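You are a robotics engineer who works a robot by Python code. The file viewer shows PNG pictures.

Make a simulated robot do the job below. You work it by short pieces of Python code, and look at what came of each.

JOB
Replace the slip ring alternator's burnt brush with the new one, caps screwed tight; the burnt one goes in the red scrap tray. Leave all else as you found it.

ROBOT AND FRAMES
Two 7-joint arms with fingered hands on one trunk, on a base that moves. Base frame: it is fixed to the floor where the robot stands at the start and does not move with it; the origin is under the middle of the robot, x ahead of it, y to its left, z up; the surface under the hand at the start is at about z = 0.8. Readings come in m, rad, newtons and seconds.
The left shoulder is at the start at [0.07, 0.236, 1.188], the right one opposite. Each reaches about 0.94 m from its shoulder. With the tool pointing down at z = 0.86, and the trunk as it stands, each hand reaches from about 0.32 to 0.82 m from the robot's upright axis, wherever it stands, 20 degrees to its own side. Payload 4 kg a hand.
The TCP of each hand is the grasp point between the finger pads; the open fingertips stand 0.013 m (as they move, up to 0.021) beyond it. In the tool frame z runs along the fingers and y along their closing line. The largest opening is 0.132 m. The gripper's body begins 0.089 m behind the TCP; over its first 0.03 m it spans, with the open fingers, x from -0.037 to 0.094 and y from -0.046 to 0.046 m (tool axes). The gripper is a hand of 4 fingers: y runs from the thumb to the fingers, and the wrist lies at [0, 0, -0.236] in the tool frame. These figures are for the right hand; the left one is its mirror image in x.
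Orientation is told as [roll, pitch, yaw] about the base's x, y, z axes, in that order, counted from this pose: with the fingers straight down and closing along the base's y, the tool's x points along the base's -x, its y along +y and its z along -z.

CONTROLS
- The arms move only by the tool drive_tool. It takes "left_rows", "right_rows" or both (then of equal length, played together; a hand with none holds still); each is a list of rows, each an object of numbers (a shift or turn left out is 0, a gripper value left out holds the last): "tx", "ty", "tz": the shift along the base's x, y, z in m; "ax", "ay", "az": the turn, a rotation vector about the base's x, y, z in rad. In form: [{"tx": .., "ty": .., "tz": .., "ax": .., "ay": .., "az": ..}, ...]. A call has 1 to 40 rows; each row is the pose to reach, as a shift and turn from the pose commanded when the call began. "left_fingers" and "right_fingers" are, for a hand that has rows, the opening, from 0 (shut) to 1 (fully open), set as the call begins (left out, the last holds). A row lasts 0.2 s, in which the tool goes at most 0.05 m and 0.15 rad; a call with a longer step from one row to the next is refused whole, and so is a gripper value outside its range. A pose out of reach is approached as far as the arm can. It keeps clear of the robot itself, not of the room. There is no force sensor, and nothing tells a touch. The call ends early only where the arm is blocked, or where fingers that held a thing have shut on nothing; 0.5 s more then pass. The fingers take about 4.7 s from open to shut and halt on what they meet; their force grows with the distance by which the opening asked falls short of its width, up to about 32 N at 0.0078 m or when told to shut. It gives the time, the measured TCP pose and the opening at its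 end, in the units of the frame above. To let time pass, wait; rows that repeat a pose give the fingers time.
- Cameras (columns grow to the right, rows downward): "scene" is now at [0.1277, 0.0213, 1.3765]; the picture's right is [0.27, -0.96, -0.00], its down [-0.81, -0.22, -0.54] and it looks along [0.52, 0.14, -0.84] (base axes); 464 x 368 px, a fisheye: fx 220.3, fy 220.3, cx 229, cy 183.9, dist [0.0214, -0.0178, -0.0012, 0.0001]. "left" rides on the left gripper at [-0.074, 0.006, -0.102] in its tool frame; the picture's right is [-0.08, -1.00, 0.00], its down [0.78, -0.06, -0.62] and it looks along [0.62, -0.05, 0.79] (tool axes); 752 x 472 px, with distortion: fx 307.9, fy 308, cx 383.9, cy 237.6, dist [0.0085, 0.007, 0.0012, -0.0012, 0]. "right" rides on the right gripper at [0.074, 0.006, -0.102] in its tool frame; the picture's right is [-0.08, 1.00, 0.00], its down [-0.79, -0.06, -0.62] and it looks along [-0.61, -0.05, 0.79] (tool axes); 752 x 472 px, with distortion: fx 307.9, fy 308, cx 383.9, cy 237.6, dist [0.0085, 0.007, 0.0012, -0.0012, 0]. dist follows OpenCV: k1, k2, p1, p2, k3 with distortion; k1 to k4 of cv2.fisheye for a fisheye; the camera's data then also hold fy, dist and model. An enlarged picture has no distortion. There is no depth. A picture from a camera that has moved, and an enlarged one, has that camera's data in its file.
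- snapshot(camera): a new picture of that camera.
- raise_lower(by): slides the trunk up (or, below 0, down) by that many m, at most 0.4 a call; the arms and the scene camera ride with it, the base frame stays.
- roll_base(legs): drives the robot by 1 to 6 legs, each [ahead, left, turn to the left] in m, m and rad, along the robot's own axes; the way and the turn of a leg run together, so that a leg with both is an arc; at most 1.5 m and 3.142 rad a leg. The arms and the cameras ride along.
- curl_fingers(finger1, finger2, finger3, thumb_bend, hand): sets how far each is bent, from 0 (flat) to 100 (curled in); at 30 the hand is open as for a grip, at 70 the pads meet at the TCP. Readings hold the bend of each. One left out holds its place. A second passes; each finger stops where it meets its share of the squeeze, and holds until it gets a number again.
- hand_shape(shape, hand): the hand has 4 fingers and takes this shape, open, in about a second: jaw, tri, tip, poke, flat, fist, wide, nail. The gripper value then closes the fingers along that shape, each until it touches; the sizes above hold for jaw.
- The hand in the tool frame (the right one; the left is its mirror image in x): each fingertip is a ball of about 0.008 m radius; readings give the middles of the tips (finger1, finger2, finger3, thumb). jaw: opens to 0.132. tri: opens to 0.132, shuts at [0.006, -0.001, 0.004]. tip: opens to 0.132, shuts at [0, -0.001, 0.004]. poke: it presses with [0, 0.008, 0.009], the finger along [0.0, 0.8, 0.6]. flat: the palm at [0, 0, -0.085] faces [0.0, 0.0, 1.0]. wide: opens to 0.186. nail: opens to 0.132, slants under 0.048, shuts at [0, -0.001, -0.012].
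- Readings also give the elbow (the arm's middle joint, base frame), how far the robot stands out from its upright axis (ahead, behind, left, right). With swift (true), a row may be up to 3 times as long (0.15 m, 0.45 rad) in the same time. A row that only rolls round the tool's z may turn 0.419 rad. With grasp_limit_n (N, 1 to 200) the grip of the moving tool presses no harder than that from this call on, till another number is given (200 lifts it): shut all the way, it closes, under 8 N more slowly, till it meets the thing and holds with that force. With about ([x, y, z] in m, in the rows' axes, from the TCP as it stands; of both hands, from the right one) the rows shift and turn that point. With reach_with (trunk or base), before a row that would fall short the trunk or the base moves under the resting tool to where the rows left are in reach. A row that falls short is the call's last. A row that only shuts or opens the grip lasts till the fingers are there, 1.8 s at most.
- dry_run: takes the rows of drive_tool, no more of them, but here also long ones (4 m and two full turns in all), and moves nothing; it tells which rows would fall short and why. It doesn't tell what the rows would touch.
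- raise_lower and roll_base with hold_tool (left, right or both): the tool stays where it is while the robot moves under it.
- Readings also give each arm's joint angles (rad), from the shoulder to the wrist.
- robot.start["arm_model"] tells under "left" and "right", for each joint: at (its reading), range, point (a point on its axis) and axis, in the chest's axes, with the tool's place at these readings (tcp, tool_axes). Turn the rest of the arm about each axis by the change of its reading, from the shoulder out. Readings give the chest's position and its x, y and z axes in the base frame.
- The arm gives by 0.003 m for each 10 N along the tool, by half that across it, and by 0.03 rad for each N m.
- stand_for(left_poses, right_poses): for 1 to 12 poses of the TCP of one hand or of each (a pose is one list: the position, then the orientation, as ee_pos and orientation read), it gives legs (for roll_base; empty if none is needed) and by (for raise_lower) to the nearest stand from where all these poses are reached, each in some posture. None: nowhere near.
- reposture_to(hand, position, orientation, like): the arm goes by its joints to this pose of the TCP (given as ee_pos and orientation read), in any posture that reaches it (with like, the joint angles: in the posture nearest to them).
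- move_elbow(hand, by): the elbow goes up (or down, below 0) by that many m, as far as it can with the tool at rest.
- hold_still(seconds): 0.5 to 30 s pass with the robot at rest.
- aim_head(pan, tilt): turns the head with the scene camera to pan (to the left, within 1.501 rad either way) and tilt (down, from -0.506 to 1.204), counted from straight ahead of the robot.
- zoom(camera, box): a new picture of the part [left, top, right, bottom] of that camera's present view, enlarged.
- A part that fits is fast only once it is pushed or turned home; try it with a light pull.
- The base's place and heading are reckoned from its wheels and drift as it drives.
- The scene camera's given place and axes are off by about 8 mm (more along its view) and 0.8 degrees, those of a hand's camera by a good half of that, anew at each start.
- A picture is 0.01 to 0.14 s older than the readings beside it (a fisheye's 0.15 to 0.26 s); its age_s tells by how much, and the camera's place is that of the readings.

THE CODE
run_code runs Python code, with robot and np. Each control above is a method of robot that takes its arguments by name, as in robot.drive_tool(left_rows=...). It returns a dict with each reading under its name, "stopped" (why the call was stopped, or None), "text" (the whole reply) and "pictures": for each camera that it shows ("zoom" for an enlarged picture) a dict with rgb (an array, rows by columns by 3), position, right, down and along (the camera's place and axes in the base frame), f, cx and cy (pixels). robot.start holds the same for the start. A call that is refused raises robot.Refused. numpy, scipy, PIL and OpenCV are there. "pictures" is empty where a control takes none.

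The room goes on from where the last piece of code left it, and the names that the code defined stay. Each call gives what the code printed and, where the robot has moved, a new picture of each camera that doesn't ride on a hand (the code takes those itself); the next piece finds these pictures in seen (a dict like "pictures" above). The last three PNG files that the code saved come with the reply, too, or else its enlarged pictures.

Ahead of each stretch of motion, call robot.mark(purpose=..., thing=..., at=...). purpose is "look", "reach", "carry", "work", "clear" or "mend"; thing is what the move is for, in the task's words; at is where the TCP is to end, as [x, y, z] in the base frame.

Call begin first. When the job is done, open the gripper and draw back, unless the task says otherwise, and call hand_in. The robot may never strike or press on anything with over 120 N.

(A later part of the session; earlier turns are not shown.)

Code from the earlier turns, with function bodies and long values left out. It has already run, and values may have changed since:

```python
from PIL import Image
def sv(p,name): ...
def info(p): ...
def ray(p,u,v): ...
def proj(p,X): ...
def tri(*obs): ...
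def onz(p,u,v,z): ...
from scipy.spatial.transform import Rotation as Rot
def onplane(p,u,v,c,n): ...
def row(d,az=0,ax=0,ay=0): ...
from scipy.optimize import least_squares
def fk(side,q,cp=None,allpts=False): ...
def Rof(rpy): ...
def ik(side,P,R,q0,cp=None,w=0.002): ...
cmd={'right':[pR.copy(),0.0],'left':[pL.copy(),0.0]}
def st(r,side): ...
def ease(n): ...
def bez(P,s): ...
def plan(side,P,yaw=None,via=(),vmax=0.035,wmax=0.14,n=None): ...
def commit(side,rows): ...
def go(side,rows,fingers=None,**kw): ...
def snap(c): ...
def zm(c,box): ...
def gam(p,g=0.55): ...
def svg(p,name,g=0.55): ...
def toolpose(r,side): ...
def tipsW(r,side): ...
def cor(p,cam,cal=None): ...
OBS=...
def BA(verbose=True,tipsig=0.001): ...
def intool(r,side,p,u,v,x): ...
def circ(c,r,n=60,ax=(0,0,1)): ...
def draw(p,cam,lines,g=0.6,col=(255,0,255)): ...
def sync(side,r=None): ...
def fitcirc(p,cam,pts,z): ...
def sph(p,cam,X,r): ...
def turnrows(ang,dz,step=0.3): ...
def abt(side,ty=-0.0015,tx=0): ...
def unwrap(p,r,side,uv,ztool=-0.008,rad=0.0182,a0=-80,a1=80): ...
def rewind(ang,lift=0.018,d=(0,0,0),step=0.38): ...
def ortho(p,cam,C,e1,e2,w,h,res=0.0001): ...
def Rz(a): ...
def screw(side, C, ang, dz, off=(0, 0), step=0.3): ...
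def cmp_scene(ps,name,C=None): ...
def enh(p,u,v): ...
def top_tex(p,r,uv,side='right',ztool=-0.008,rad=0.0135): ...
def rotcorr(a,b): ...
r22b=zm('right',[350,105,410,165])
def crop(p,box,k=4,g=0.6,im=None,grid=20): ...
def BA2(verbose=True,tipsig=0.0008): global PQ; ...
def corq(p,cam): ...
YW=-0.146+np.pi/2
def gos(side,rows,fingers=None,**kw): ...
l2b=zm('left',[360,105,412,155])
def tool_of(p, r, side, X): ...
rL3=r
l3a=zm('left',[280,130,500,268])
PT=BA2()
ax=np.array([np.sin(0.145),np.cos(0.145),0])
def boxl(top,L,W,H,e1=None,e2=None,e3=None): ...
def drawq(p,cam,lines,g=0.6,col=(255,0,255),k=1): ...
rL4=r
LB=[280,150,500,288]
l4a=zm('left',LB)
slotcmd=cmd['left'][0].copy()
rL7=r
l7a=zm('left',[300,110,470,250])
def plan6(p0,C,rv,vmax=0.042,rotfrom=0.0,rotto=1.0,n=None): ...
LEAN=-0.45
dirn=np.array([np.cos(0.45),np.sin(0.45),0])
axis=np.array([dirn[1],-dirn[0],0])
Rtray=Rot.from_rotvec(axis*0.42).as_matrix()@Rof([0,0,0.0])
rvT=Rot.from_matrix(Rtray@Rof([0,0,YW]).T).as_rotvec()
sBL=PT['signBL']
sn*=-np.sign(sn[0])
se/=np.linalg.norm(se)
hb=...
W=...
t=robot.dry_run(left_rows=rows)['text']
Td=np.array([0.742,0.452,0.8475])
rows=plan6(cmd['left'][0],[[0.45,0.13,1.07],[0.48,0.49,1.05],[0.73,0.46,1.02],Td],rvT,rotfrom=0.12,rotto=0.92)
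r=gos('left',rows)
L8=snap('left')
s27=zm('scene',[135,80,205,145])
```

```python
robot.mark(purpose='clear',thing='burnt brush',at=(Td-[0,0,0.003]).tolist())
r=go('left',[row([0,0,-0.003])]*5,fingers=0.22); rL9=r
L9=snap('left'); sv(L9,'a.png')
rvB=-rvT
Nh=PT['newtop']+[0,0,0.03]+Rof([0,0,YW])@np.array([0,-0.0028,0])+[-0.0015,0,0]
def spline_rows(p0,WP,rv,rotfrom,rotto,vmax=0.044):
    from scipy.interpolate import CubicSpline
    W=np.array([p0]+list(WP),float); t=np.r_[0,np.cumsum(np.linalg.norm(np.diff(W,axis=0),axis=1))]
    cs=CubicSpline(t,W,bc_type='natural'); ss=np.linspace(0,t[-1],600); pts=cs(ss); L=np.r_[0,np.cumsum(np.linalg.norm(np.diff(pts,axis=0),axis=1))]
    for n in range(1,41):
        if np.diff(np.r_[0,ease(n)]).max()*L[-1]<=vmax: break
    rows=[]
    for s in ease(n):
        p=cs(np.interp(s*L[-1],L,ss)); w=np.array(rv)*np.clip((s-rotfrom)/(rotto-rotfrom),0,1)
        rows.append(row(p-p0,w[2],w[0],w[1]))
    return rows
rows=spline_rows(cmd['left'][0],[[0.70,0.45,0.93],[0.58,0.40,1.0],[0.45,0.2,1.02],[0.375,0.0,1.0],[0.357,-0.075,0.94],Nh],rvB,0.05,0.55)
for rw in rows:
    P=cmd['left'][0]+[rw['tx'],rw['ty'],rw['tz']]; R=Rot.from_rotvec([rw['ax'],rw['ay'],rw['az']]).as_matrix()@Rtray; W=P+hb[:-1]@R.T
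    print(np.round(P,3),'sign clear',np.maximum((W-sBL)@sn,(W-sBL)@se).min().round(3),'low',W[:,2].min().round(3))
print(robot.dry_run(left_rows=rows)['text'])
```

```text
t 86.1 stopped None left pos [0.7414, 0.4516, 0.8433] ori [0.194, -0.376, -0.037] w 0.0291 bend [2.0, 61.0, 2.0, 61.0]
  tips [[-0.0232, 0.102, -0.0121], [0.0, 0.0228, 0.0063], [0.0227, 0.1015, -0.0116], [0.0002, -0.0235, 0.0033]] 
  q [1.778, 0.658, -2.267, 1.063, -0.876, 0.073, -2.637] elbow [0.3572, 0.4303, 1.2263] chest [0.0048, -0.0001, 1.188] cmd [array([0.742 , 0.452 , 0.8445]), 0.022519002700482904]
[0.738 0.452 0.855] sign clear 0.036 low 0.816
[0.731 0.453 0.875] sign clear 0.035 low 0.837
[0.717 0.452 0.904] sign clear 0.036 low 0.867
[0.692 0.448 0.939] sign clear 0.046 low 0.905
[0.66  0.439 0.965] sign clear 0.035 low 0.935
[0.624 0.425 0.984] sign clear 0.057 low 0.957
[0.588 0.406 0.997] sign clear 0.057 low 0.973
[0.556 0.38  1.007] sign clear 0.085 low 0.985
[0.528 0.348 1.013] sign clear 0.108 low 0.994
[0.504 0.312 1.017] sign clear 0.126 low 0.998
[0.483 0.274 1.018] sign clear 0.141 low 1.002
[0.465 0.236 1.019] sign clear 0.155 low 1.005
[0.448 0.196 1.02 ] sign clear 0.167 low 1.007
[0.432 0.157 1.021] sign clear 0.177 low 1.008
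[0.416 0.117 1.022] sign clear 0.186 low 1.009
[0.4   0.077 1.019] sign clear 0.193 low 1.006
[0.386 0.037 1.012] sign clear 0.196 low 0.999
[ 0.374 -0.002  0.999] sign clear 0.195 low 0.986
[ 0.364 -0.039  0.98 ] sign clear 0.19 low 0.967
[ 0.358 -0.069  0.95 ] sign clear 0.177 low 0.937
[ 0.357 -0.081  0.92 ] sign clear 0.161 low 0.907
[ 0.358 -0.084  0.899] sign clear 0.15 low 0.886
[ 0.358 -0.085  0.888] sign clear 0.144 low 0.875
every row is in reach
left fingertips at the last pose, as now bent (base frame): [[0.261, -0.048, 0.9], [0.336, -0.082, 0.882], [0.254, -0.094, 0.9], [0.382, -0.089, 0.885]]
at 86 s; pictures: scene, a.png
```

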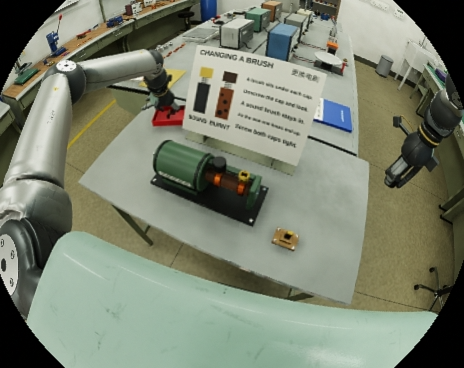

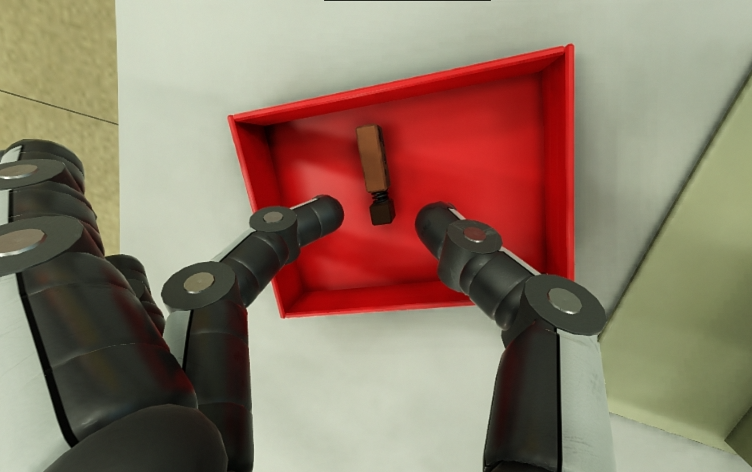

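```python
robot.mark(purpose='reach',thing='new brush',at=(Nh-[0,0,0.03]).tolist())
r=gos('left',rows); cmd['left'][1]=YW; rL10=r
L10=snap('left'); l10a=zm('left',[280,130,500,268]); svg(l10a,'a.png',0.7)
print(proj(cor(l10a,'left'),PT['newtop']))
r30=zm('right',[0,0,200,150]); svg(r30,'b.png',0.7)
s28=zm('scene',[135,80,205,145]); svg(s28,'c.png',0.8)
```

```text
t 91.8 stopped None left pos [0.358, -0.0855, 0.8897] ori [0.004, -0.002, 1.427] w 0.0291 bend [1.0, 61.0, 2.0, 61.0]
  tips [[-0.0232, 0.102, -0.0121], [0.0, 0.0228, 0.0063], [0.0227, 0.1015, -0.0116], [0.0002, -0.0235, 0.0033]] 
  q [2.03, -0.094, -1.923, 1.95, -1.038, 0.284, 0.325] elbow [0.3808, 0.1758, 1.3309] chest [0.0043, -0.0017, 1.1874] cmd [array([ 0.3583, -0.0847,  0.8884]), 1.4247963267948967]
[336.74   199.1083]
at 92 s; pictures: scene, a.png, b.png, c.png
```

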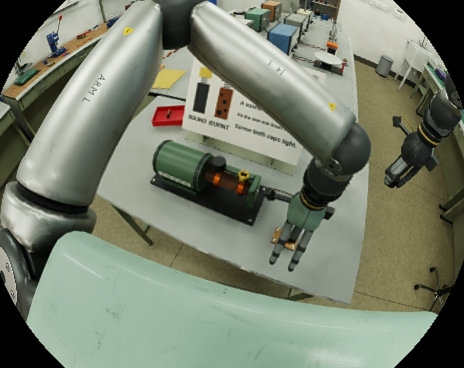

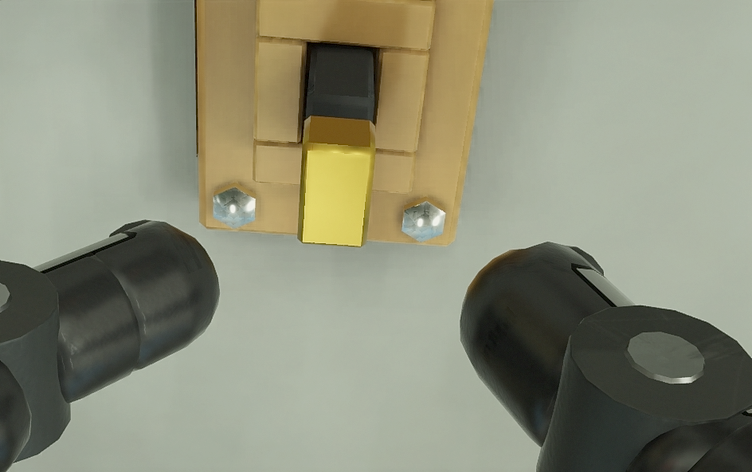

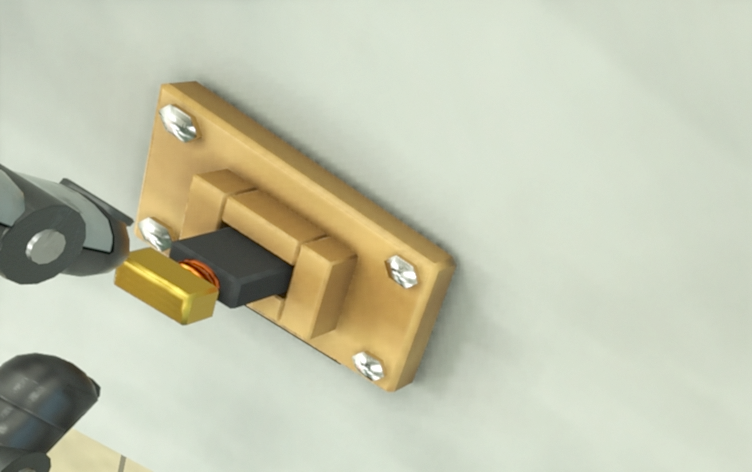

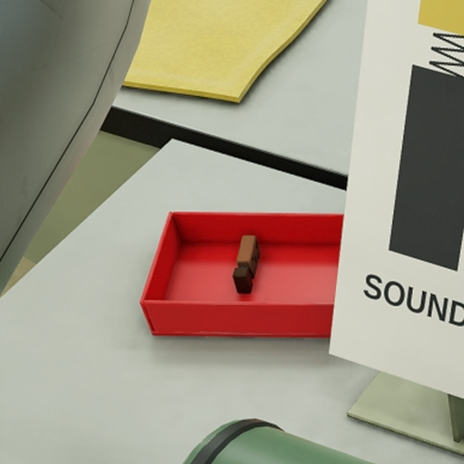

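```python
OBS['newtop']+=[('left',l10a,335,195)]; OBS['hNR']+=[('left',l10a,234,207)]; OBS['hFR']+=[('left',l10a,423,220)]
OBS['burnt']+=[('left',l4a,341,253)]; OBS['sNR']+=[('left',l4a,96,92),('left',l7a,161,119)]; OBS['sFR']+=[('left',l4a,565,127),('left',l7a,548,150)]
OBS['neck']+=[('left',l7a,368,117)]
PT=BA2(False)
ht=tool_of(l10a,rL10,'left',PT['newtop'])[1]; hb4=tool_of(l4a,rL4,'left',PT['burnt'])[1]; print(ht,hb4)
d=Rof(rL10['left_orientation'])@(ht-hb4+np.array([0,-0.0003,0.0004])); print(d)
r=gos('left',plan('left',cmd['left'][0]+d,via=[cmd['left'][0]+[d[0],d[1],d[2]*0.4]],vmax=0.01)); rL11=r
l11a=zm('left',LB); svg(l11a,'a.png',0.6)
r31=zm('right',[0,20,150,140]); svg(r31,'b.png',0.7)
```

```text
scene [-0.0015 -0.0018 -0.0146  0.0087  0.0037 -0.0106] [0.0023 0.0028 0.002  0.0042 0.0036 0.0028]
left [ 0.0011 -0.0004  0.0027 -0.0038  0.0012 -0.0004] [0.0006 0.0006 0.0011 0.0021 0.002  0.0023]
right [ 0.0039 -0.0006 -0.0005  0.0054 -0.0052  0.0005] [0.0006 0.0005 0.0009 0.0021 0.0025 0.0022]
[-0.0012  0.0009  0.0317] [0.     0.0018 0.    ]
[ 0.0012  0.0011 -0.0321]
t 93.2 stopped None left pos [0.36, -0.0865, 0.8557] ori [0.004, -0.002, 1.427] w 0.0291 bend [1.0, 61.0, 2.0, 61.0]
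  tips [[-0.0232, 0.102, -0.0121], [0.0, 0.0228, 0.0063], [0.0227, 0.1015, -0.0116], [0.0002, -0.0235, 0.0033]] 
  q [1.967, -0.122, -1.976, 1.923, -1.018, 0.222, 0.312] elbow [0.3896, 0.1655, 1.3077] chest [0.0044, -0.0017, 1.1874] cmd [array([ 0.3595, -0.0836,  0.8563]), 1.4247963267948967]
at 93 s; pictures: scene, a.png, b.png
```

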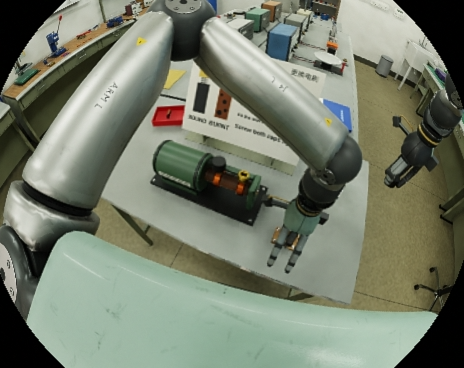

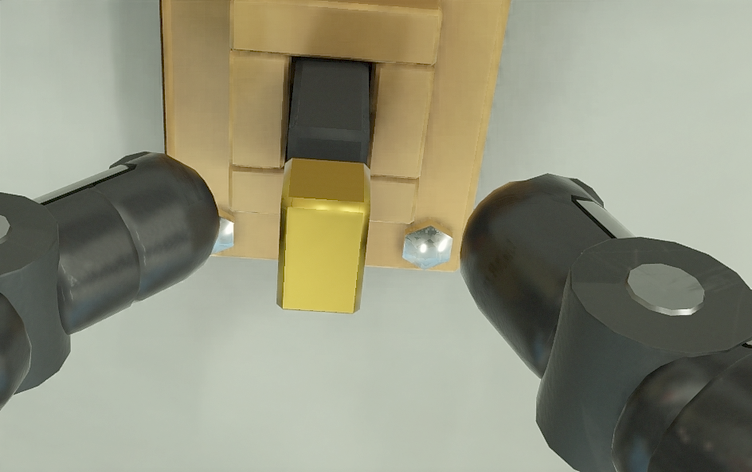

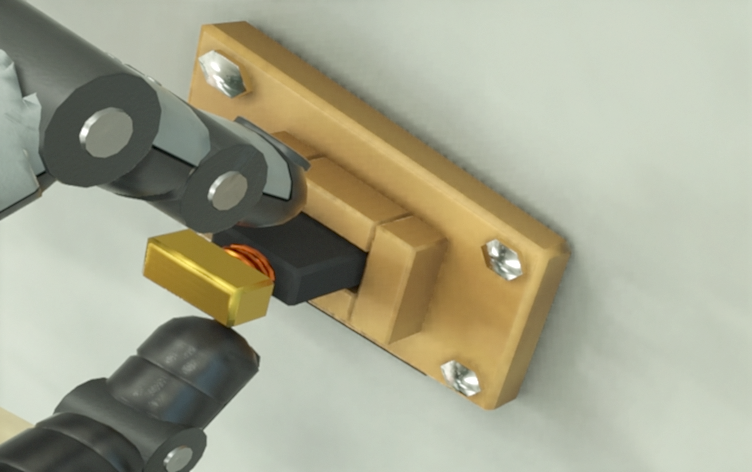

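```python
d=Rof([0,0,YW])@np.array([0,0.0016,0])
r=go('left',[row(d)]*9,fingers=0.0,grasp_limit_n=12); rL12=r
l12a=zm('left',LB); svg(l12a,'a.png',0.6)
r32=zm('right',[0,20,150,140]); svg(r32,'b.png',0.7)
```

```text
t 95.4 stopped None left pos [0.3574, -0.086, 0.8554] ori [0.004, -0.002, 1.427] w 0.0075 bend [17.0, 69.0, 17.0, 67.0]
  tips [[-0.0232, 0.0866, -0.0011], [-0.0003, 0.0097, 0.0052], [0.0233, 0.087, 0.0002], [-0.0004, -0.0128, 0.0031]] 
  q [1.967, -0.122, -1.972, 1.93, -1.019, 0.22, 0.319] elbow [0.389, 0.1656, 1.3092] chest [0.0043, -0.0017, 1.1874] cmd [array([ 0.3579, -0.0834,  0.8563]), 1.4247963267948967]
at 95 s; pictures: scene, a.png, b.png
```

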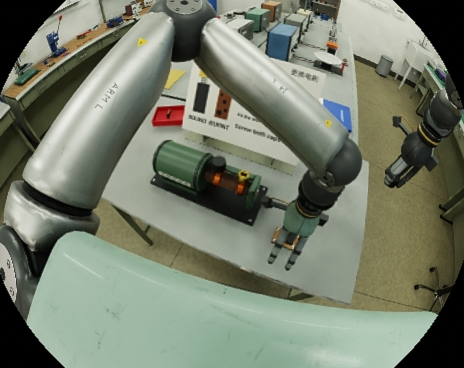

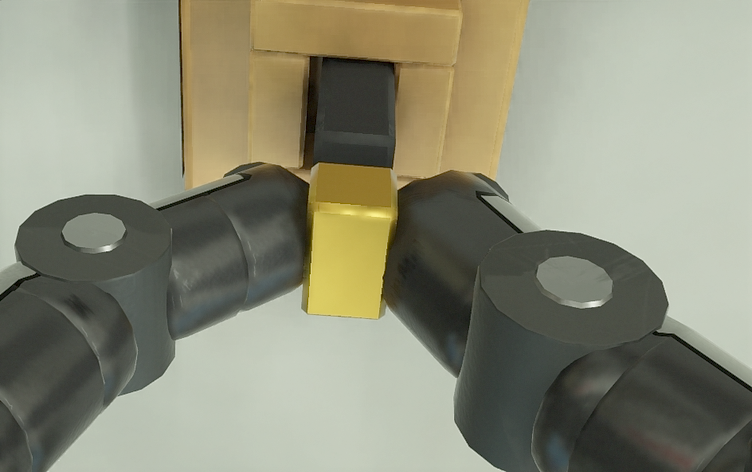

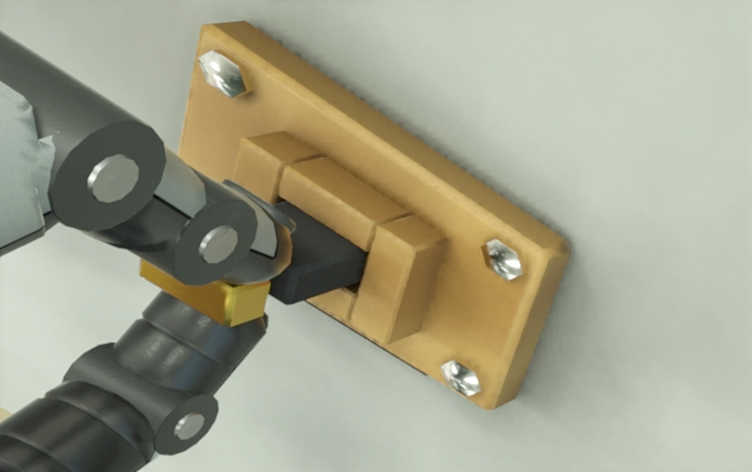

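```python
robot.mark(purpose='carry',thing='new brush',at=slotcmd.tolist())
r=gos('left',[row([0,0,z]) for z in (0.003,0.008,0.015,0.022)]); rL13=r
l13a=zm('left',[300,110,470,250]); svg(l13a,'a.png',0.5)
r33=zm('right',[0,40,130,140]); svg(r33,'b.png',0.55)
s29=zm('scene',[255,195,325,265]); svg(s29,'c.png')
```

```text
t 96.6 stopped None left pos [0.3579, -0.086, 0.8774] ori [0.004, -0.002, 1.427] w 0.0075 bend [21.0, 69.0, 21.0, 67.0]
  tips [[-0.0229, 0.0835, 0.0019], [-0.0003, 0.0097, 0.0052], [0.0237, 0.0828, 0.0016], [-0.0004, -0.0128, 0.0031]] 
  q [2.004, -0.105, -1.934, 1.943, -1.04, 0.262, 0.323] elbow [0.3872, 0.1699, 1.3201] chest [0.0042, -0.0017, 1.1874] cmd [array([ 0.3579, -0.0834,  0.8783]), 1.4247963267948967]
at 97 s; pictures: scene, a.png, b.png, c.png
```

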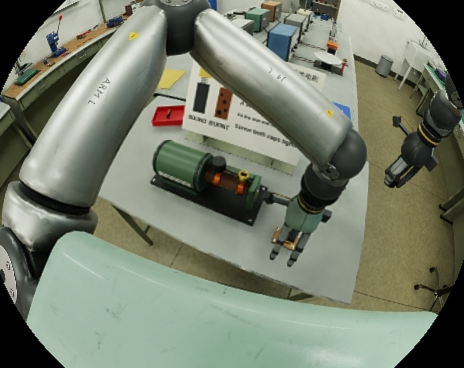

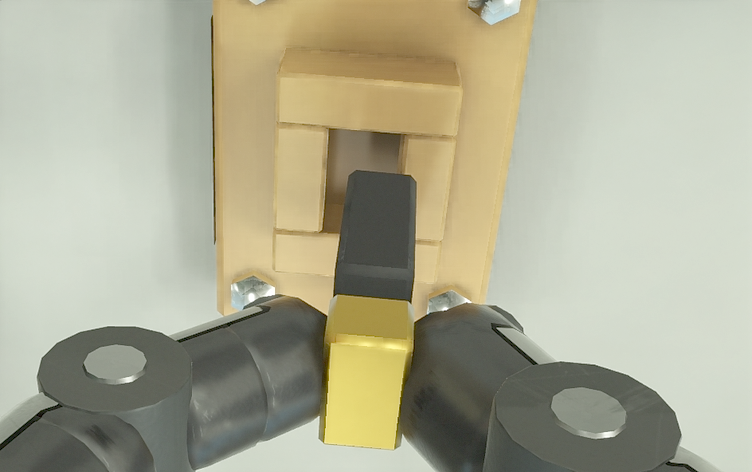

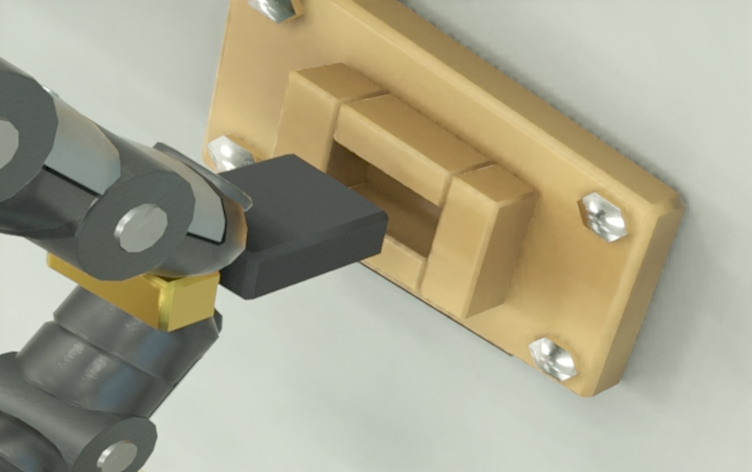

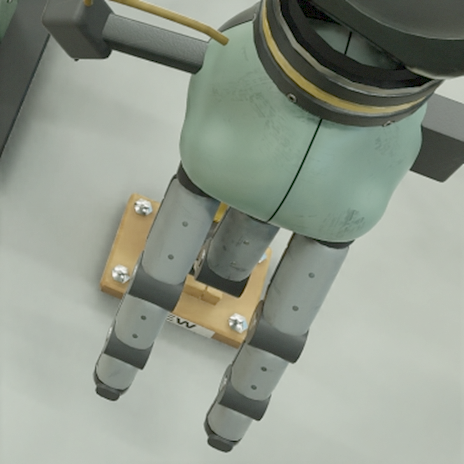

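```python
OBS['hFR']+=[('right',r33,603,216),('right',r30,402,271)]; OBS['hNR']+=[('right',r33,553,358),('left',l13a,252,293)]
OBS['hFL']+=[('right',r30,179,123)]; OBS['hNL']+=[('right',r30,156,234)]
PT=BA2(False)
def true_tool(p,r,side):
    c1=corq(p,side); c0=cor(p,side)
    A1=np.array([c1['right'],c1['down'],c1['along']]).T; A0=np.array([c0['right'],c0['down'],c0['along']]).T
    M=A1@np.linalg.inv(A0); P,R=toolpose(r,side); return c1['position']+M@(P-c0['position']),M@R
P13,R13=true_tool(l13a,rL13,'left')
hx,hy=0.0075,0.00475; ch=0.0008
# brush frame: x,y,z like the tool's; origin head top
def bpts(Lb): return [
 ('left',l13a,(354,170),(-hx,hy-ch,Lb-ch)),('left',l13a,(410,174),(-hx,-hy+ch,Lb-ch)),
 ('left',l13a,(338,295),(-hx,hy-ch,0.009-ch)),('left',l13a,(405,300),(-hx,-hy+ch,0.009-ch)),
 ('left',l13a,(325,444),(hx-ch,hy-ch,0)),('left',l13a,(394,449),(hx-ch,-hy+ch,0)),
 ('right',r33,(294,154),(-hx+ch,-hy,Lb-ch)),('right',r33,(381,207),(hx-ch,-hy,Lb-ch)),('right',r33,(380,253),(hx,hy-ch,Lb-ch)),
 ('right',r33,(168,332),(hx,hy-ch,ch)),('right',r33,(214,317),(hx,hy-ch,0.009-ch)),('right',r33,(47,264),(-hx+ch,hy-ch,0))]
def fb(x):
    Rb=Rot.from_rotvec(x[3:6]).as_matrix(); out=[]
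    for c,p,uv,X in bpts(x[6]): out+=list(proj(corq(p,c),P13+R13@(x[:3]+Rb@np.array(X))+(x[7:10] if c=='right' else 0))-uv)
    return np.r_[out,x[7:10]/0.0004]
s=least_squares(fb,np.r_[np.zeros(6),0.042,0,0,0],x_scale=0.001); print(s.x,np.round(s.fun,1)); xb=s.x
Rb=Rot.from_rotvec(xb[3:6]).as_matrix(); botT=xb[:3]+Rb@[0,0,xb[6]]; print('bottom in tool',botT,'axis in world',R13@Rb)
def brushlines(P,R): 
    E=R@Rb; return boxl(P+R@xb[:3],0.015,0.0095,xb[6],E[:,0],E[:,1],-E[:,2])
Image.fromarray(np.hstack([drawq(l13a,'left',brushlines(P13,R13))[:,200:550],drawq(r33,'right',brushlines(P13,R13))[:,:450]])).save('a.png')
for p,r_ in [(l3a,rL3),(l4a,rL4),(l7a,rL7)]: print(tool_of(p,r_,'left',PT['neck']))
```

```text
scene [-0.0013 -0.002  -0.0154  0.0079  0.0034 -0.0114] [0.0022 0.0028 0.0018 0.0041 0.0035 0.0025]
left [ 0.0012 -0.0004  0.003  -0.004   0.0018 -0.0015] [0.0006 0.0006 0.0011 0.0021 0.0018 0.0021]
right [ 0.0039 -0.0006 -0.0003  0.0053 -0.0049 -0.0011] [0.0006 0.0005 0.0009 0.0021 0.0022 0.0018]
[-0.0014  0.0014 -0.0047  0.0484  0.0052 -0.0167  0.0454  0.0007 -0.0017
 -0.0005] [ 1.6 -1.   0.6 -0.6 -1.3  4.7 -0.1  5.2  1.1 -4.2 -0.9 -3.8  1.2  2.4
  0.   2.6 -1.6 -1.6 -1.4 -4.2 -7.4 -3.6  7.   4.5  1.6 -4.2 -1.2]
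bottom in tool [-0.0012 -0.0008  0.0407] axis in world [[-0.1267 -0.991   0.0438]
 [-0.9919  0.1264 -0.0091]
 [ 0.0034 -0.0446 -0.999 ]]
(array([0.4485, 0.0685, 0.9326]), array([0.0012, 0.0002, 0.0351]))
(array([0.4489, 0.0684, 0.9327]), array([0.0001, 0.0014, 0.0135]))
(array([0.4481, 0.0679, 0.933 ]), array([0.0005, 0.0021, 0.0779]))
at 97 s; pictures: a.png
```

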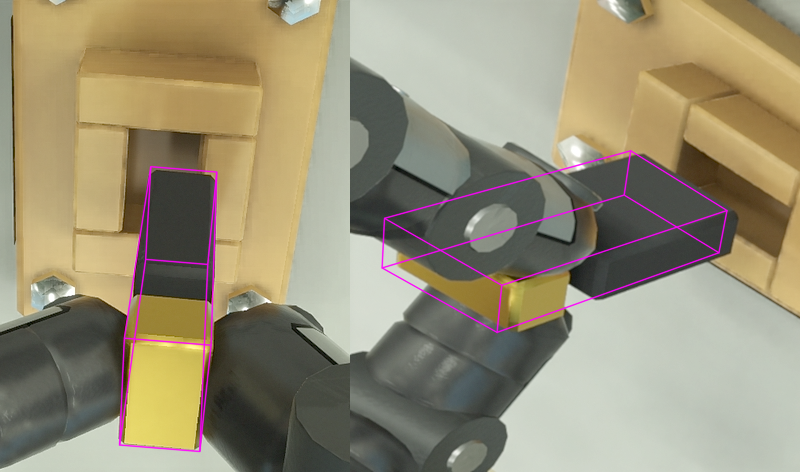

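```python
l13b=zm('left',[340,145,425,255]); Image.fromarray(crop(l13b,[260,20,480,460],2,0.5,grid=20)).save('a.png')
Image.fromarray(crop(r33,[20,130,420,350],3,0.5,grid=20)).save('b.png')
for nm,p,cam,z,pts in [('l4',l4a,'left',PT['burnt'][2]-0.0008,[(301,195),(389,199),(379,312),(295,307)]),('l10',l10a,'left',PT['newtop'][2]-0.0008,[(301,141),(375,145),(366,248),(298,245)])]:
    W=np.array([onz(corq(p,cam),u,v,z) for u,v in pts]); print(nm,np.linalg.norm(W-np.roll(W,-1,0),axis=1))
print(P13,PT['newtop'],rL13['left_ee_pos'])
print([ (k,np.round(v,4)) for k,v in PQ.items()][-4:])
```

```text
l4 [0.0099 0.0164 0.0103 0.0162]
l10 [0.0101 0.0164 0.0099 0.0165]
[ 0.3584 -0.0859  0.8773] [ 0.3569 -0.0849  0.8576] [0.3579, -0.086, 0.8774]
[(('right', np.float64(0.5504), np.float64(-0.2734), np.float64(1.1235)), array([-0.0002,  0.0003, -0.    , -0.0003, -0.0002, -0.0004])), (('left', np.float64(0.3613), np.float64(-0.0131), np.float64(0.9797)), array([ 0.0005, -0.0002,  0.    ,  0.0001,  0.0003,  0.0001])), (('right', np.float64(0.3797), np.float64(0.0431), np.float64(1.0459)), array([ 0.0001,  0.0005,  0.0002, -0.0004, -0.    ,  0.0001])), (('left', np.float64(0.5712), np.float64(0.3362), np.float64(1.2693)), array([0., 0., 0., 0., 0., 0.]))]
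at 97 s; pictures: a.png, b.png
```

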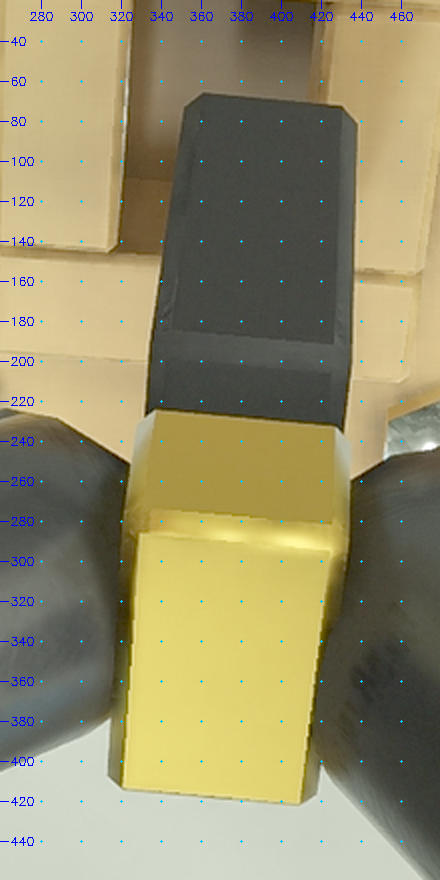

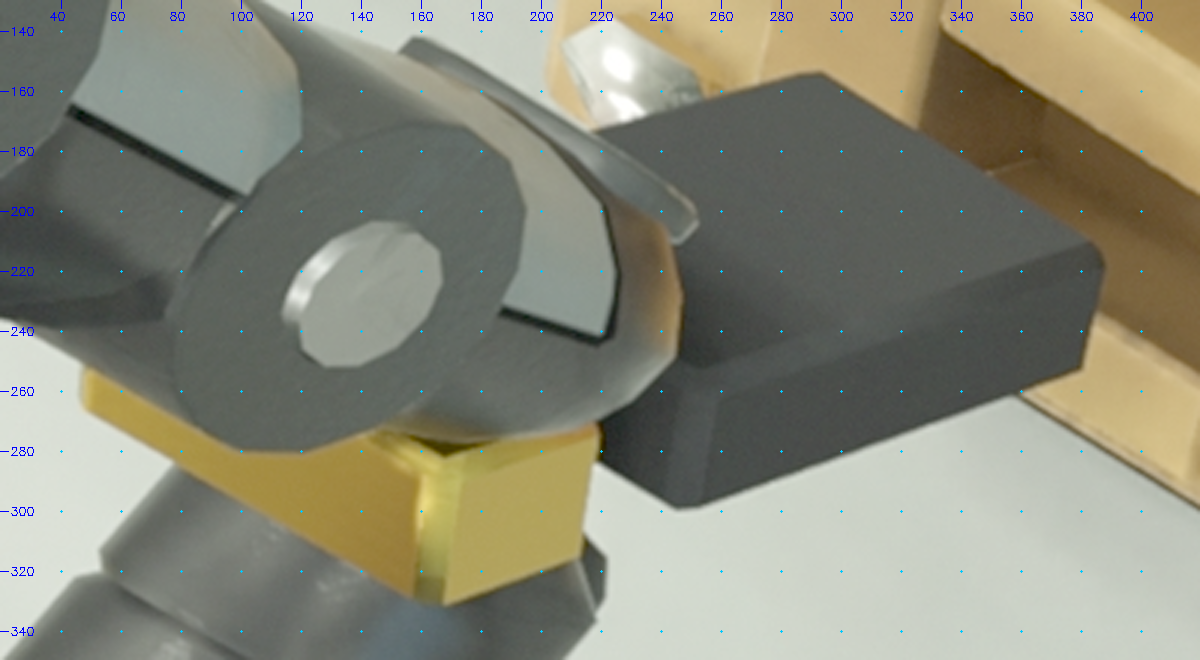

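```python
hx,hy,ch=0.008,0.005,0.001
def bpts(Lb,Hh,Zb): return [
 ('left',l13b,(361,66),(-hx,hy-ch,Lb-ch)),('left',l13b,(429.5,71.5),(-hx,-hy+ch,Lb-ch)),
 ('left',l13b,(347,185),(-hx,hy-ch,Zb+ch)),('left',l13b,(426,191.5),(-hx,-hy+ch,Zb+ch)),
 ('left',l13b,(339,224),(-hx,hy-ch,Hh-ch)),('left',l13b,(426.5,231),(-hx,-hy+ch,Hh-ch)),
 ('left',l13b,(321.5,414),(hx-ch,hy-ch,0)),('left',l13b,(409,421),(hx-ch,-hy+ch,0)),
 ('left',l13b,(330,285),(-hx+ch,hy-ch,0)),('left',l13b,(423.5,294),(-hx+ch,-hy+ch,0)),
 ('right',r33,(293,153.5),(-hx+ch,-hy,Lb-ch)),('right',r33,(381,209),(hx-ch,-hy,Lb-ch)),('right',r33,(380,252.5),(hx,hy-ch,Lb-ch)),('right',r33,(387.5,217),(hx,-hy+ch,Lb-ch)),
 ('right',r33,(253,298.5),(hx,hy-ch,Zb+ch)),('right',r33,(259,261),(hx,-hy+ch,Zb+ch)),
 ('right',r33,(168,331),(hx,hy-ch,ch)),('right',r33,(213,315),(hx,hy-ch,Hh-ch)),('right',r33,(47,265),(-hx+ch,hy-ch,0)),('right',r33,(158,329),(hx-ch,hy-ch,0))]
def fb(x):
    Rb=Rot.from_rotvec(x[3:6]).as_matrix(); out=[]
    for c,p,uv,X in bpts(x[6],x[10],x[11]): out+=list(proj(corq(p,c),P13+R13@(x[:3]+Rb@np.array(X))+(x[7:10] if c=='right' else 0))-uv)
    return np.r_[np.array(out)/2,x[7:10]/0.0005,(x[2]+0.0018)/0.001]
s=least_squares(fb,np.r_[np.zeros(6),0.042,0,0,0,0.009,0.015],x_scale=0.001); print(s.x,np.round(s.fun,1)); xb=s.x
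print('sd',np.sqrt(np.diag(np.linalg.inv(s.jac.T@s.jac))))
Rb=Rot.from_rotvec(xb[3:6]).as_matrix(); botT=xb[:3]+Rb@[0,0,xb[6]]; print('bottom in tool',botT,'axis in world',R13@Rb)
Image.fromarray(np.hstack([drawq(l13b,'left',brushlines(P13,R13))[:,200:550],drawq(r33,'right',brushlines(P13+xb[7:10],R13))[:,:450]])).save('a.png')
SL=boxl(PT['neck'],0.017,0.011,0)[:1]+[circ(PT['neck'],0.013)]
Image.fromarray(np.hstack([drawq(l7a,'left',SL,k=4)[120:800,1120:1820],drawq(l4a,'left',SL,k=3)[240:920,690:1380]])).save('b.png')
```

```text
[-0.0003  0.0013 -0.0034  0.0473  0.007  -0.0074  0.0457  0.0002  0.0002
  0.0002  0.0102  0.0159] [ 0.3 -0.3  1.   0.1 -1.1 -0.7  0.5 -0.3  0.1 -0.  -0.6  0.3  0.9 -0.8
 -0.4 -0.6  0.4  1.2 -0.7  0.8 -0.1  0.1  0.5  0.5 -0.1  0.5 -0.1  0.7
 -0.3  0.3 -0.3  0.4  0.4 -0.9 -0.  -0.8  1.2  0.6 -1.1 -1.   0.3  0.4
  0.4 -1.6]
sd [0.0003 0.0001 0.0004 0.0038 0.0035 0.0082 0.0003 0.0003 0.0004 0.0004
 0.0002 0.0002]
bottom in tool [ 0.     -0.0009  0.0423] axis in world [[-0.136  -0.9898  0.0424]
 [-0.9907  0.1356 -0.0108]
 [ 0.005  -0.0435 -0.999 ]]
at 97 s; pictures: a.png, b.png
```

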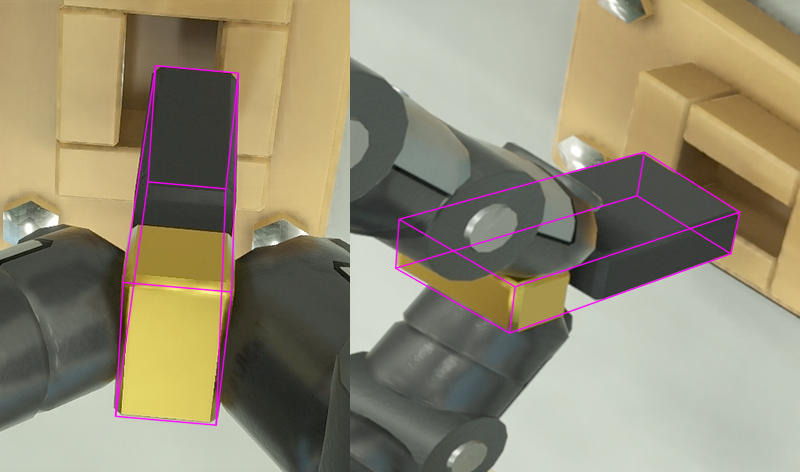

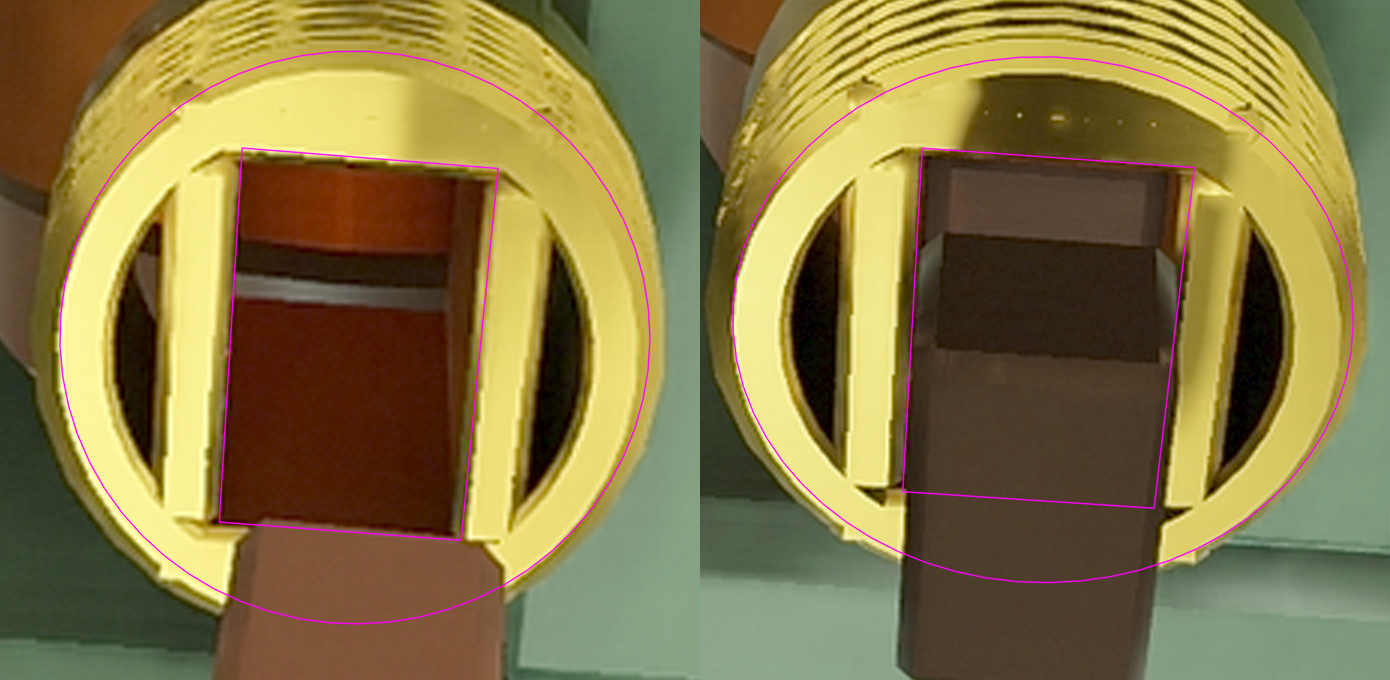

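```python
Rdes=Rof([0,0,np.pi/2-0.145]); Rslot=Rof([0.003,0.003,1.427])
Rc=Rdes@(Rslot@Rb).T; rvC=Rot.from_matrix(Rc).as_rotvec(); print(rvC)
neckL=np.array([0.4486,0.0687,0.9328])
T=neckL+[0,0,0.005]-Rc@Rslot@botT; print(T)
rows=plan6(cmd['left'][0],[[0.36,-0.08,1.0],[T[0]-0.005,T[1]-0.01,1.05],T],rvC,vmax=0.03,rotfrom=0.05,rotto=0.8)
for rw in rows: print(np.round(cmd['left'][0]+[rw['tx'],rw['ty'],rw['tz']],3))
robot.mark(purpose='carry',thing='new brush',at=slotcmd.tolist())
r=gos('left',rows); rL14=r
l14a=zm('left',[300,110,470,250]); svg(l14a,'a.png',0.5)
l14b=zm('left',[340,125,430,200]); svg(l14b,'b.png',0.5)
s30=zm('scene',[222,150,266,194]); svg(s30,'c.png')
```

```text
[ 0.0162  0.0423 -0.0087]
[0.4497 0.0683 0.9801]
[ 0.358 -0.083  0.886]
[ 0.359 -0.081  0.9  ]
[ 0.363 -0.076  0.922]
[ 0.37  -0.064  0.948]
[ 0.379 -0.048  0.971]
[ 0.391 -0.028  0.989]
[ 0.405 -0.006  1.003]
[0.42  0.018 1.011]
[0.435 0.043 1.01 ]
[0.445 0.06  1.   ]
[0.449 0.067 0.987]
[0.45  0.068 0.98 ]
t 99.3 stopped None left pos [0.4509, 0.0686, 0.9828] ori [0.046, -0.009, 1.422] w 0.0075 bend [21.0, 69.0, 21.0, 67.0]
  tips [[-0.0229, 0.0835, 0.0019], [-0.0003, 0.0097, 0.0052], [0.0237, 0.0828, 0.0016], [-0.0004, -0.0128, 0.0031]] 
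  q [2.213, 0.333, -2.012, 1.969, -1.154, 0.515, -0.122] elbow [0.3477, 0.3204, 1.382] chest [0.0036, -0.0017, 1.1892] cmd [array([0.4497, 0.0683, 0.9801]), 1.4161440619708838]
at 99 s; pictures: scene, a.png, b.png, c.png
```

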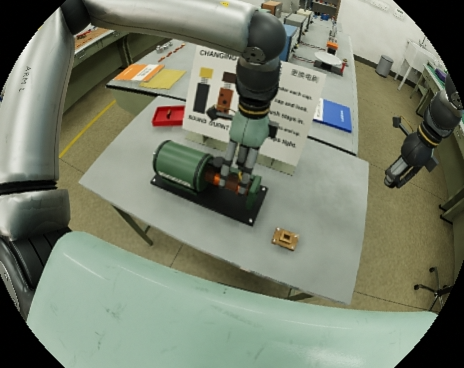

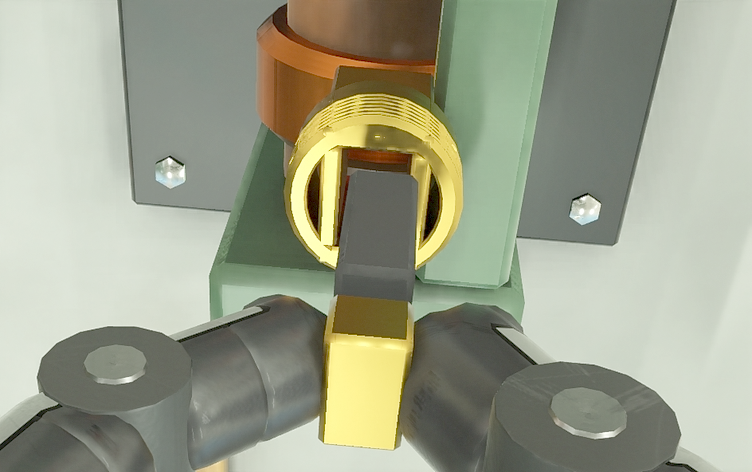

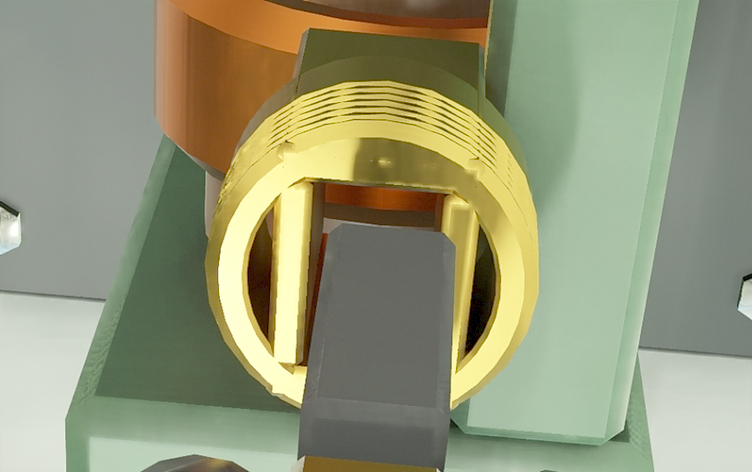

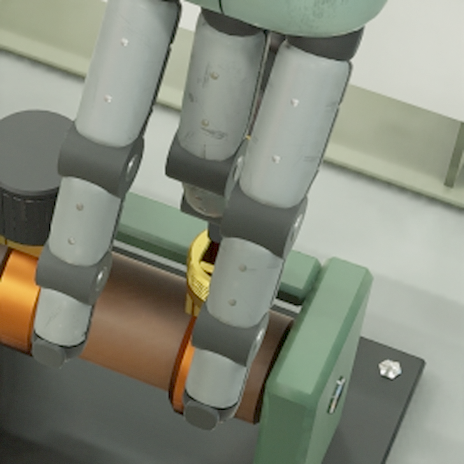

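```python
OBS['sNR']+=[('left',l14a,170,172)]; OBS['sFR']+=[('left',l14a,585,208)]
OBS['slotF']=[('left',l14b,378,186),('left',l7a,371.3,70.1),('left',l4a,348.7,133),('left',l2b,380,153),('right',r22b,397,245)]
OBS['neck']+=[('left',l14b,371,283)]
PT=BA2(False); print(PT['neck'],PT['slotF'],PT['slotF']-PT['neck'])
P14,R14=true_tool(l14b,rL14,'left'); print(P14,R14@Rb)
bot=P14+R14@botT; print('bottom',bot,'to neck',PT['neck']-bot, 'via front edge',PT['slotF']-ax*0.0085-bot)
def brushlines(P,R): 
    E=R@Rb; return boxl(P+R@xb[:3],0.016,0.010,xb[6],E[:,0],E[:,1],-E[:,2])
SL=boxl(PT['neck'],0.017,0.011,0)[:1]+[circ(PT['neck'],0.013),circ(PT['neck'],0.0106)]
Image.fromarray(drawq(l14b,'left',SL+brushlines(P14,R14),k=2)[100:944,360:1140]).save('a.png')
Image.fromarray(drawq(s30,'scene',SL+brushlines(P14,R14),k=5)[950:1650,850:1450]).save('b.png')
```

```text
scene [-0.0009 -0.0019 -0.0154  0.0079  0.003  -0.0115] [0.0022 0.0028 0.0018 0.0041 0.0034 0.0025]
left [ 0.0014 -0.0004  0.0028 -0.0042  0.0016 -0.0016] [0.0006 0.0006 0.001  0.002  0.0017 0.002 ]
right [ 0.0037 -0.0006 -0.0004  0.0053 -0.0044 -0.0012] [0.0006 0.0005 0.0009 0.002  0.0021 0.0017]
[0.4496 0.0682 0.933 ] [0.4508 0.0767 0.9333] [0.0012 0.0085 0.0002]
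[0.4518 0.0687 0.9828] [[-0.1405 -0.9901  0.0023]
 [-0.9901  0.1405  0.0015]
 [-0.0018 -0.0021 -1.    ]]
bottom [0.4508 0.0692 0.9406] to neck [-0.0012 -0.001  -0.0075] via front edge [-0.0013 -0.001  -0.0073]
at 99 s; pictures: a.png, b.png
```

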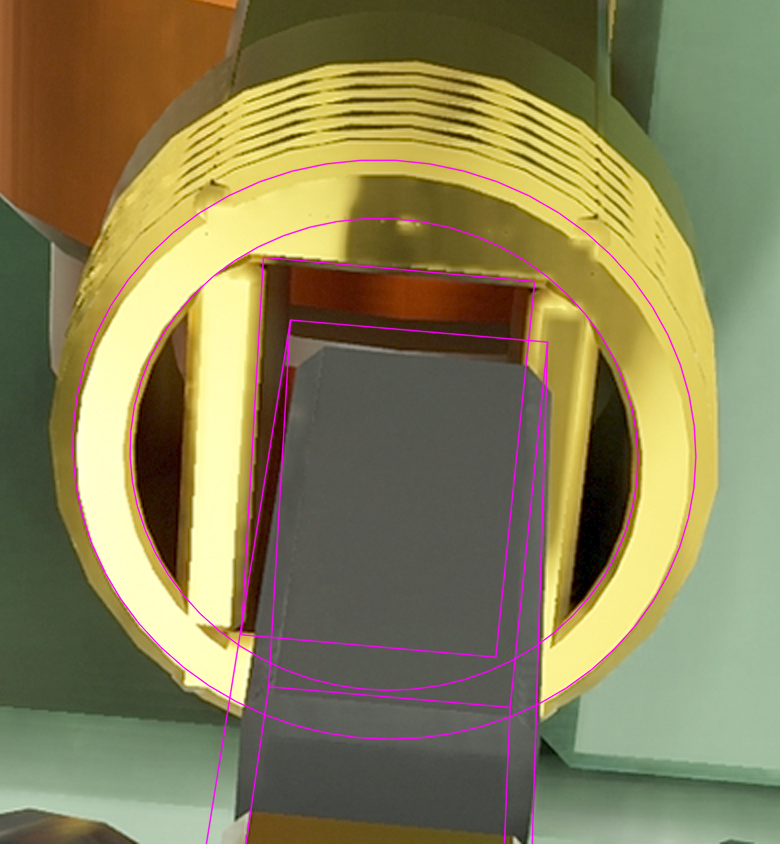

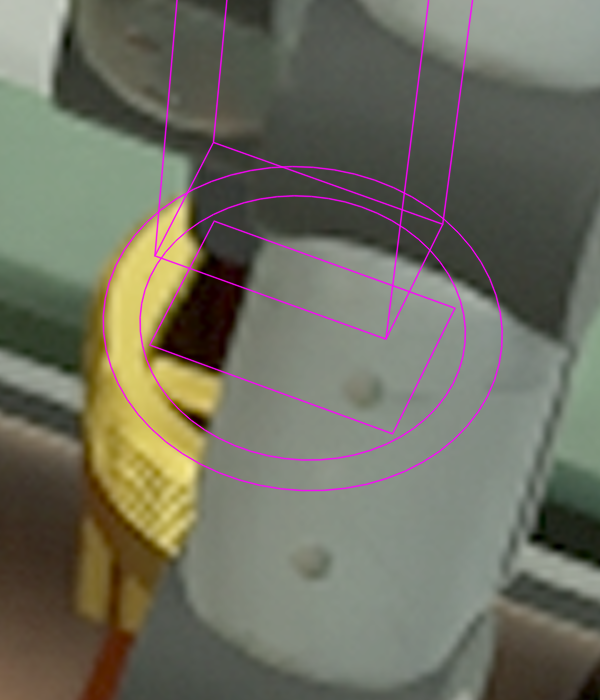

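```python
def camT(p,side):
    c=corq(p,side); return c['position'],np.array([c['right'],c['down'],c['along']]).T
o13,A13=camT(l13b,'left'); tP=np.linalg.solve(A13,P13-o13); tR=np.linalg.solve(A13,R13)
def tool2(p):
    o,A=camT(p,'left'); return o+A@tP,A@tR
P14,R14=tool2(l14b); bot=P14+R14@botT; print(P14,R14@Rb,'bottom',bot,'to neck',PT['neck']-bot)
def chamf(P,R):
    E=R@Rb; o=P+R@xb[:3]; L=xb[6]
    oc=[(hx,hy-ch),(hx,-hy+ch),(hx-ch,-hy),(-hx+ch,-hy),(-hx,-hy+ch),(-hx,hy-ch),(-hx+ch,hy),(hx-ch,hy),(hx,hy-ch)]
    return [[o+E@np.array([x,y,L-ch]) for x,y in oc]]+[[o+E@np.array([x,y,L-ch]),o+E@np.array([x,y,0.017])] for x,y in oc]
Image.fromarray(drawq(l14b,'left',SL+chamf(P14,R14),k=2)[100:944,360:1140]).save('a.png')
Image.fromarray(drawq(s30,'scene',SL+chamf(P14,R14),k=5,g=0.45)[950:1650,850:1450]).save('b.png')
```

```text
[0.4518 0.0679 0.9821] [[-0.1451 -0.9894  0.0021]
 [-0.9895  0.1451  0.004 ]
 [-0.0041 -0.0013 -1.    ]] bottom [0.4509 0.0685 0.9399] to neck [-0.0013 -0.0003 -0.0068]
at 99 s; pictures: a.png, b.png
```

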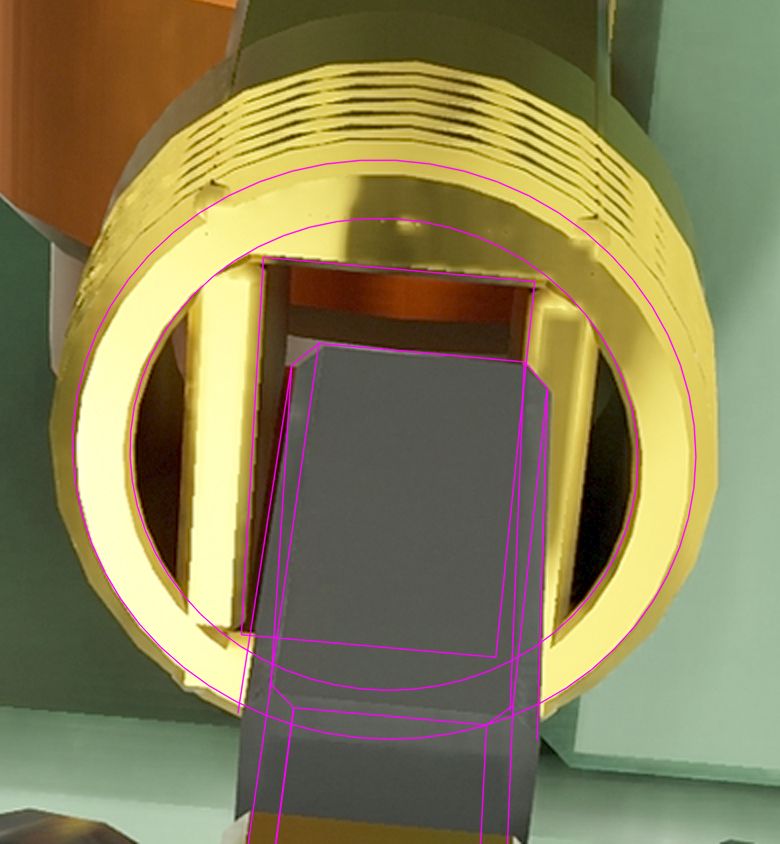

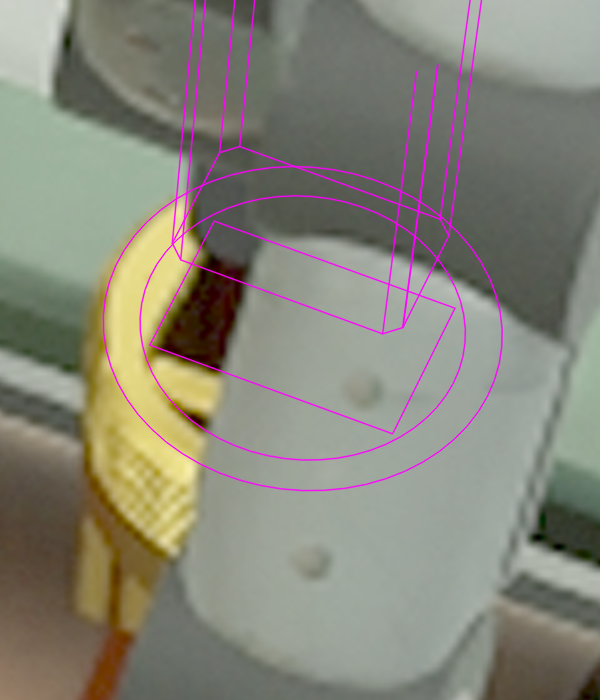

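```python
r=go('left',[row([-0.001,0.0001,-0.002]),row([-0.0013,0.0001,-0.005]),row([-0.0013,0.0001,-0.005])]); rL15=r
l15a=zm('left',[300,110,470,250]); svg(l15a,'a.png',0.5)
l15b=zm('left',[340,125,430,200]); Image.fromarray(crop(l15b,[190,120,560,440],3,0.5)).save('b.png')
s31=zm('scene',[222,150,266,194]); Image.fromarray(np.hstack([crop(s30,[170,190,290,330],5,0.45),crop(s31,[170,190,290,330],5,0.45)])).save('c.png')
```

```text
t 100.0 stopped None left pos [0.4496, 0.0659, 0.9759] ori [0.046, -0.009, 1.422] w 0.0075 bend [21.0, 69.0, 21.0, 67.0]
  tips [[-0.0229, 0.0835, 0.0019], [-0.0003, 0.0097, 0.0052], [0.0237, 0.0828, 0.0016], [-0.0004, -0.0128, 0.0031]] 
  q [2.201, 0.332, -2.014, 1.979, -1.148, 0.499, -0.113] elbow [0.3505, 0.3238, 1.374] chest [0.0036, -0.0017, 1.1891] cmd [array([0.4484, 0.0684, 0.9751]), 1.4161440619708838]
at 100 s; pictures: scene, a.png, b.png, c.png
```

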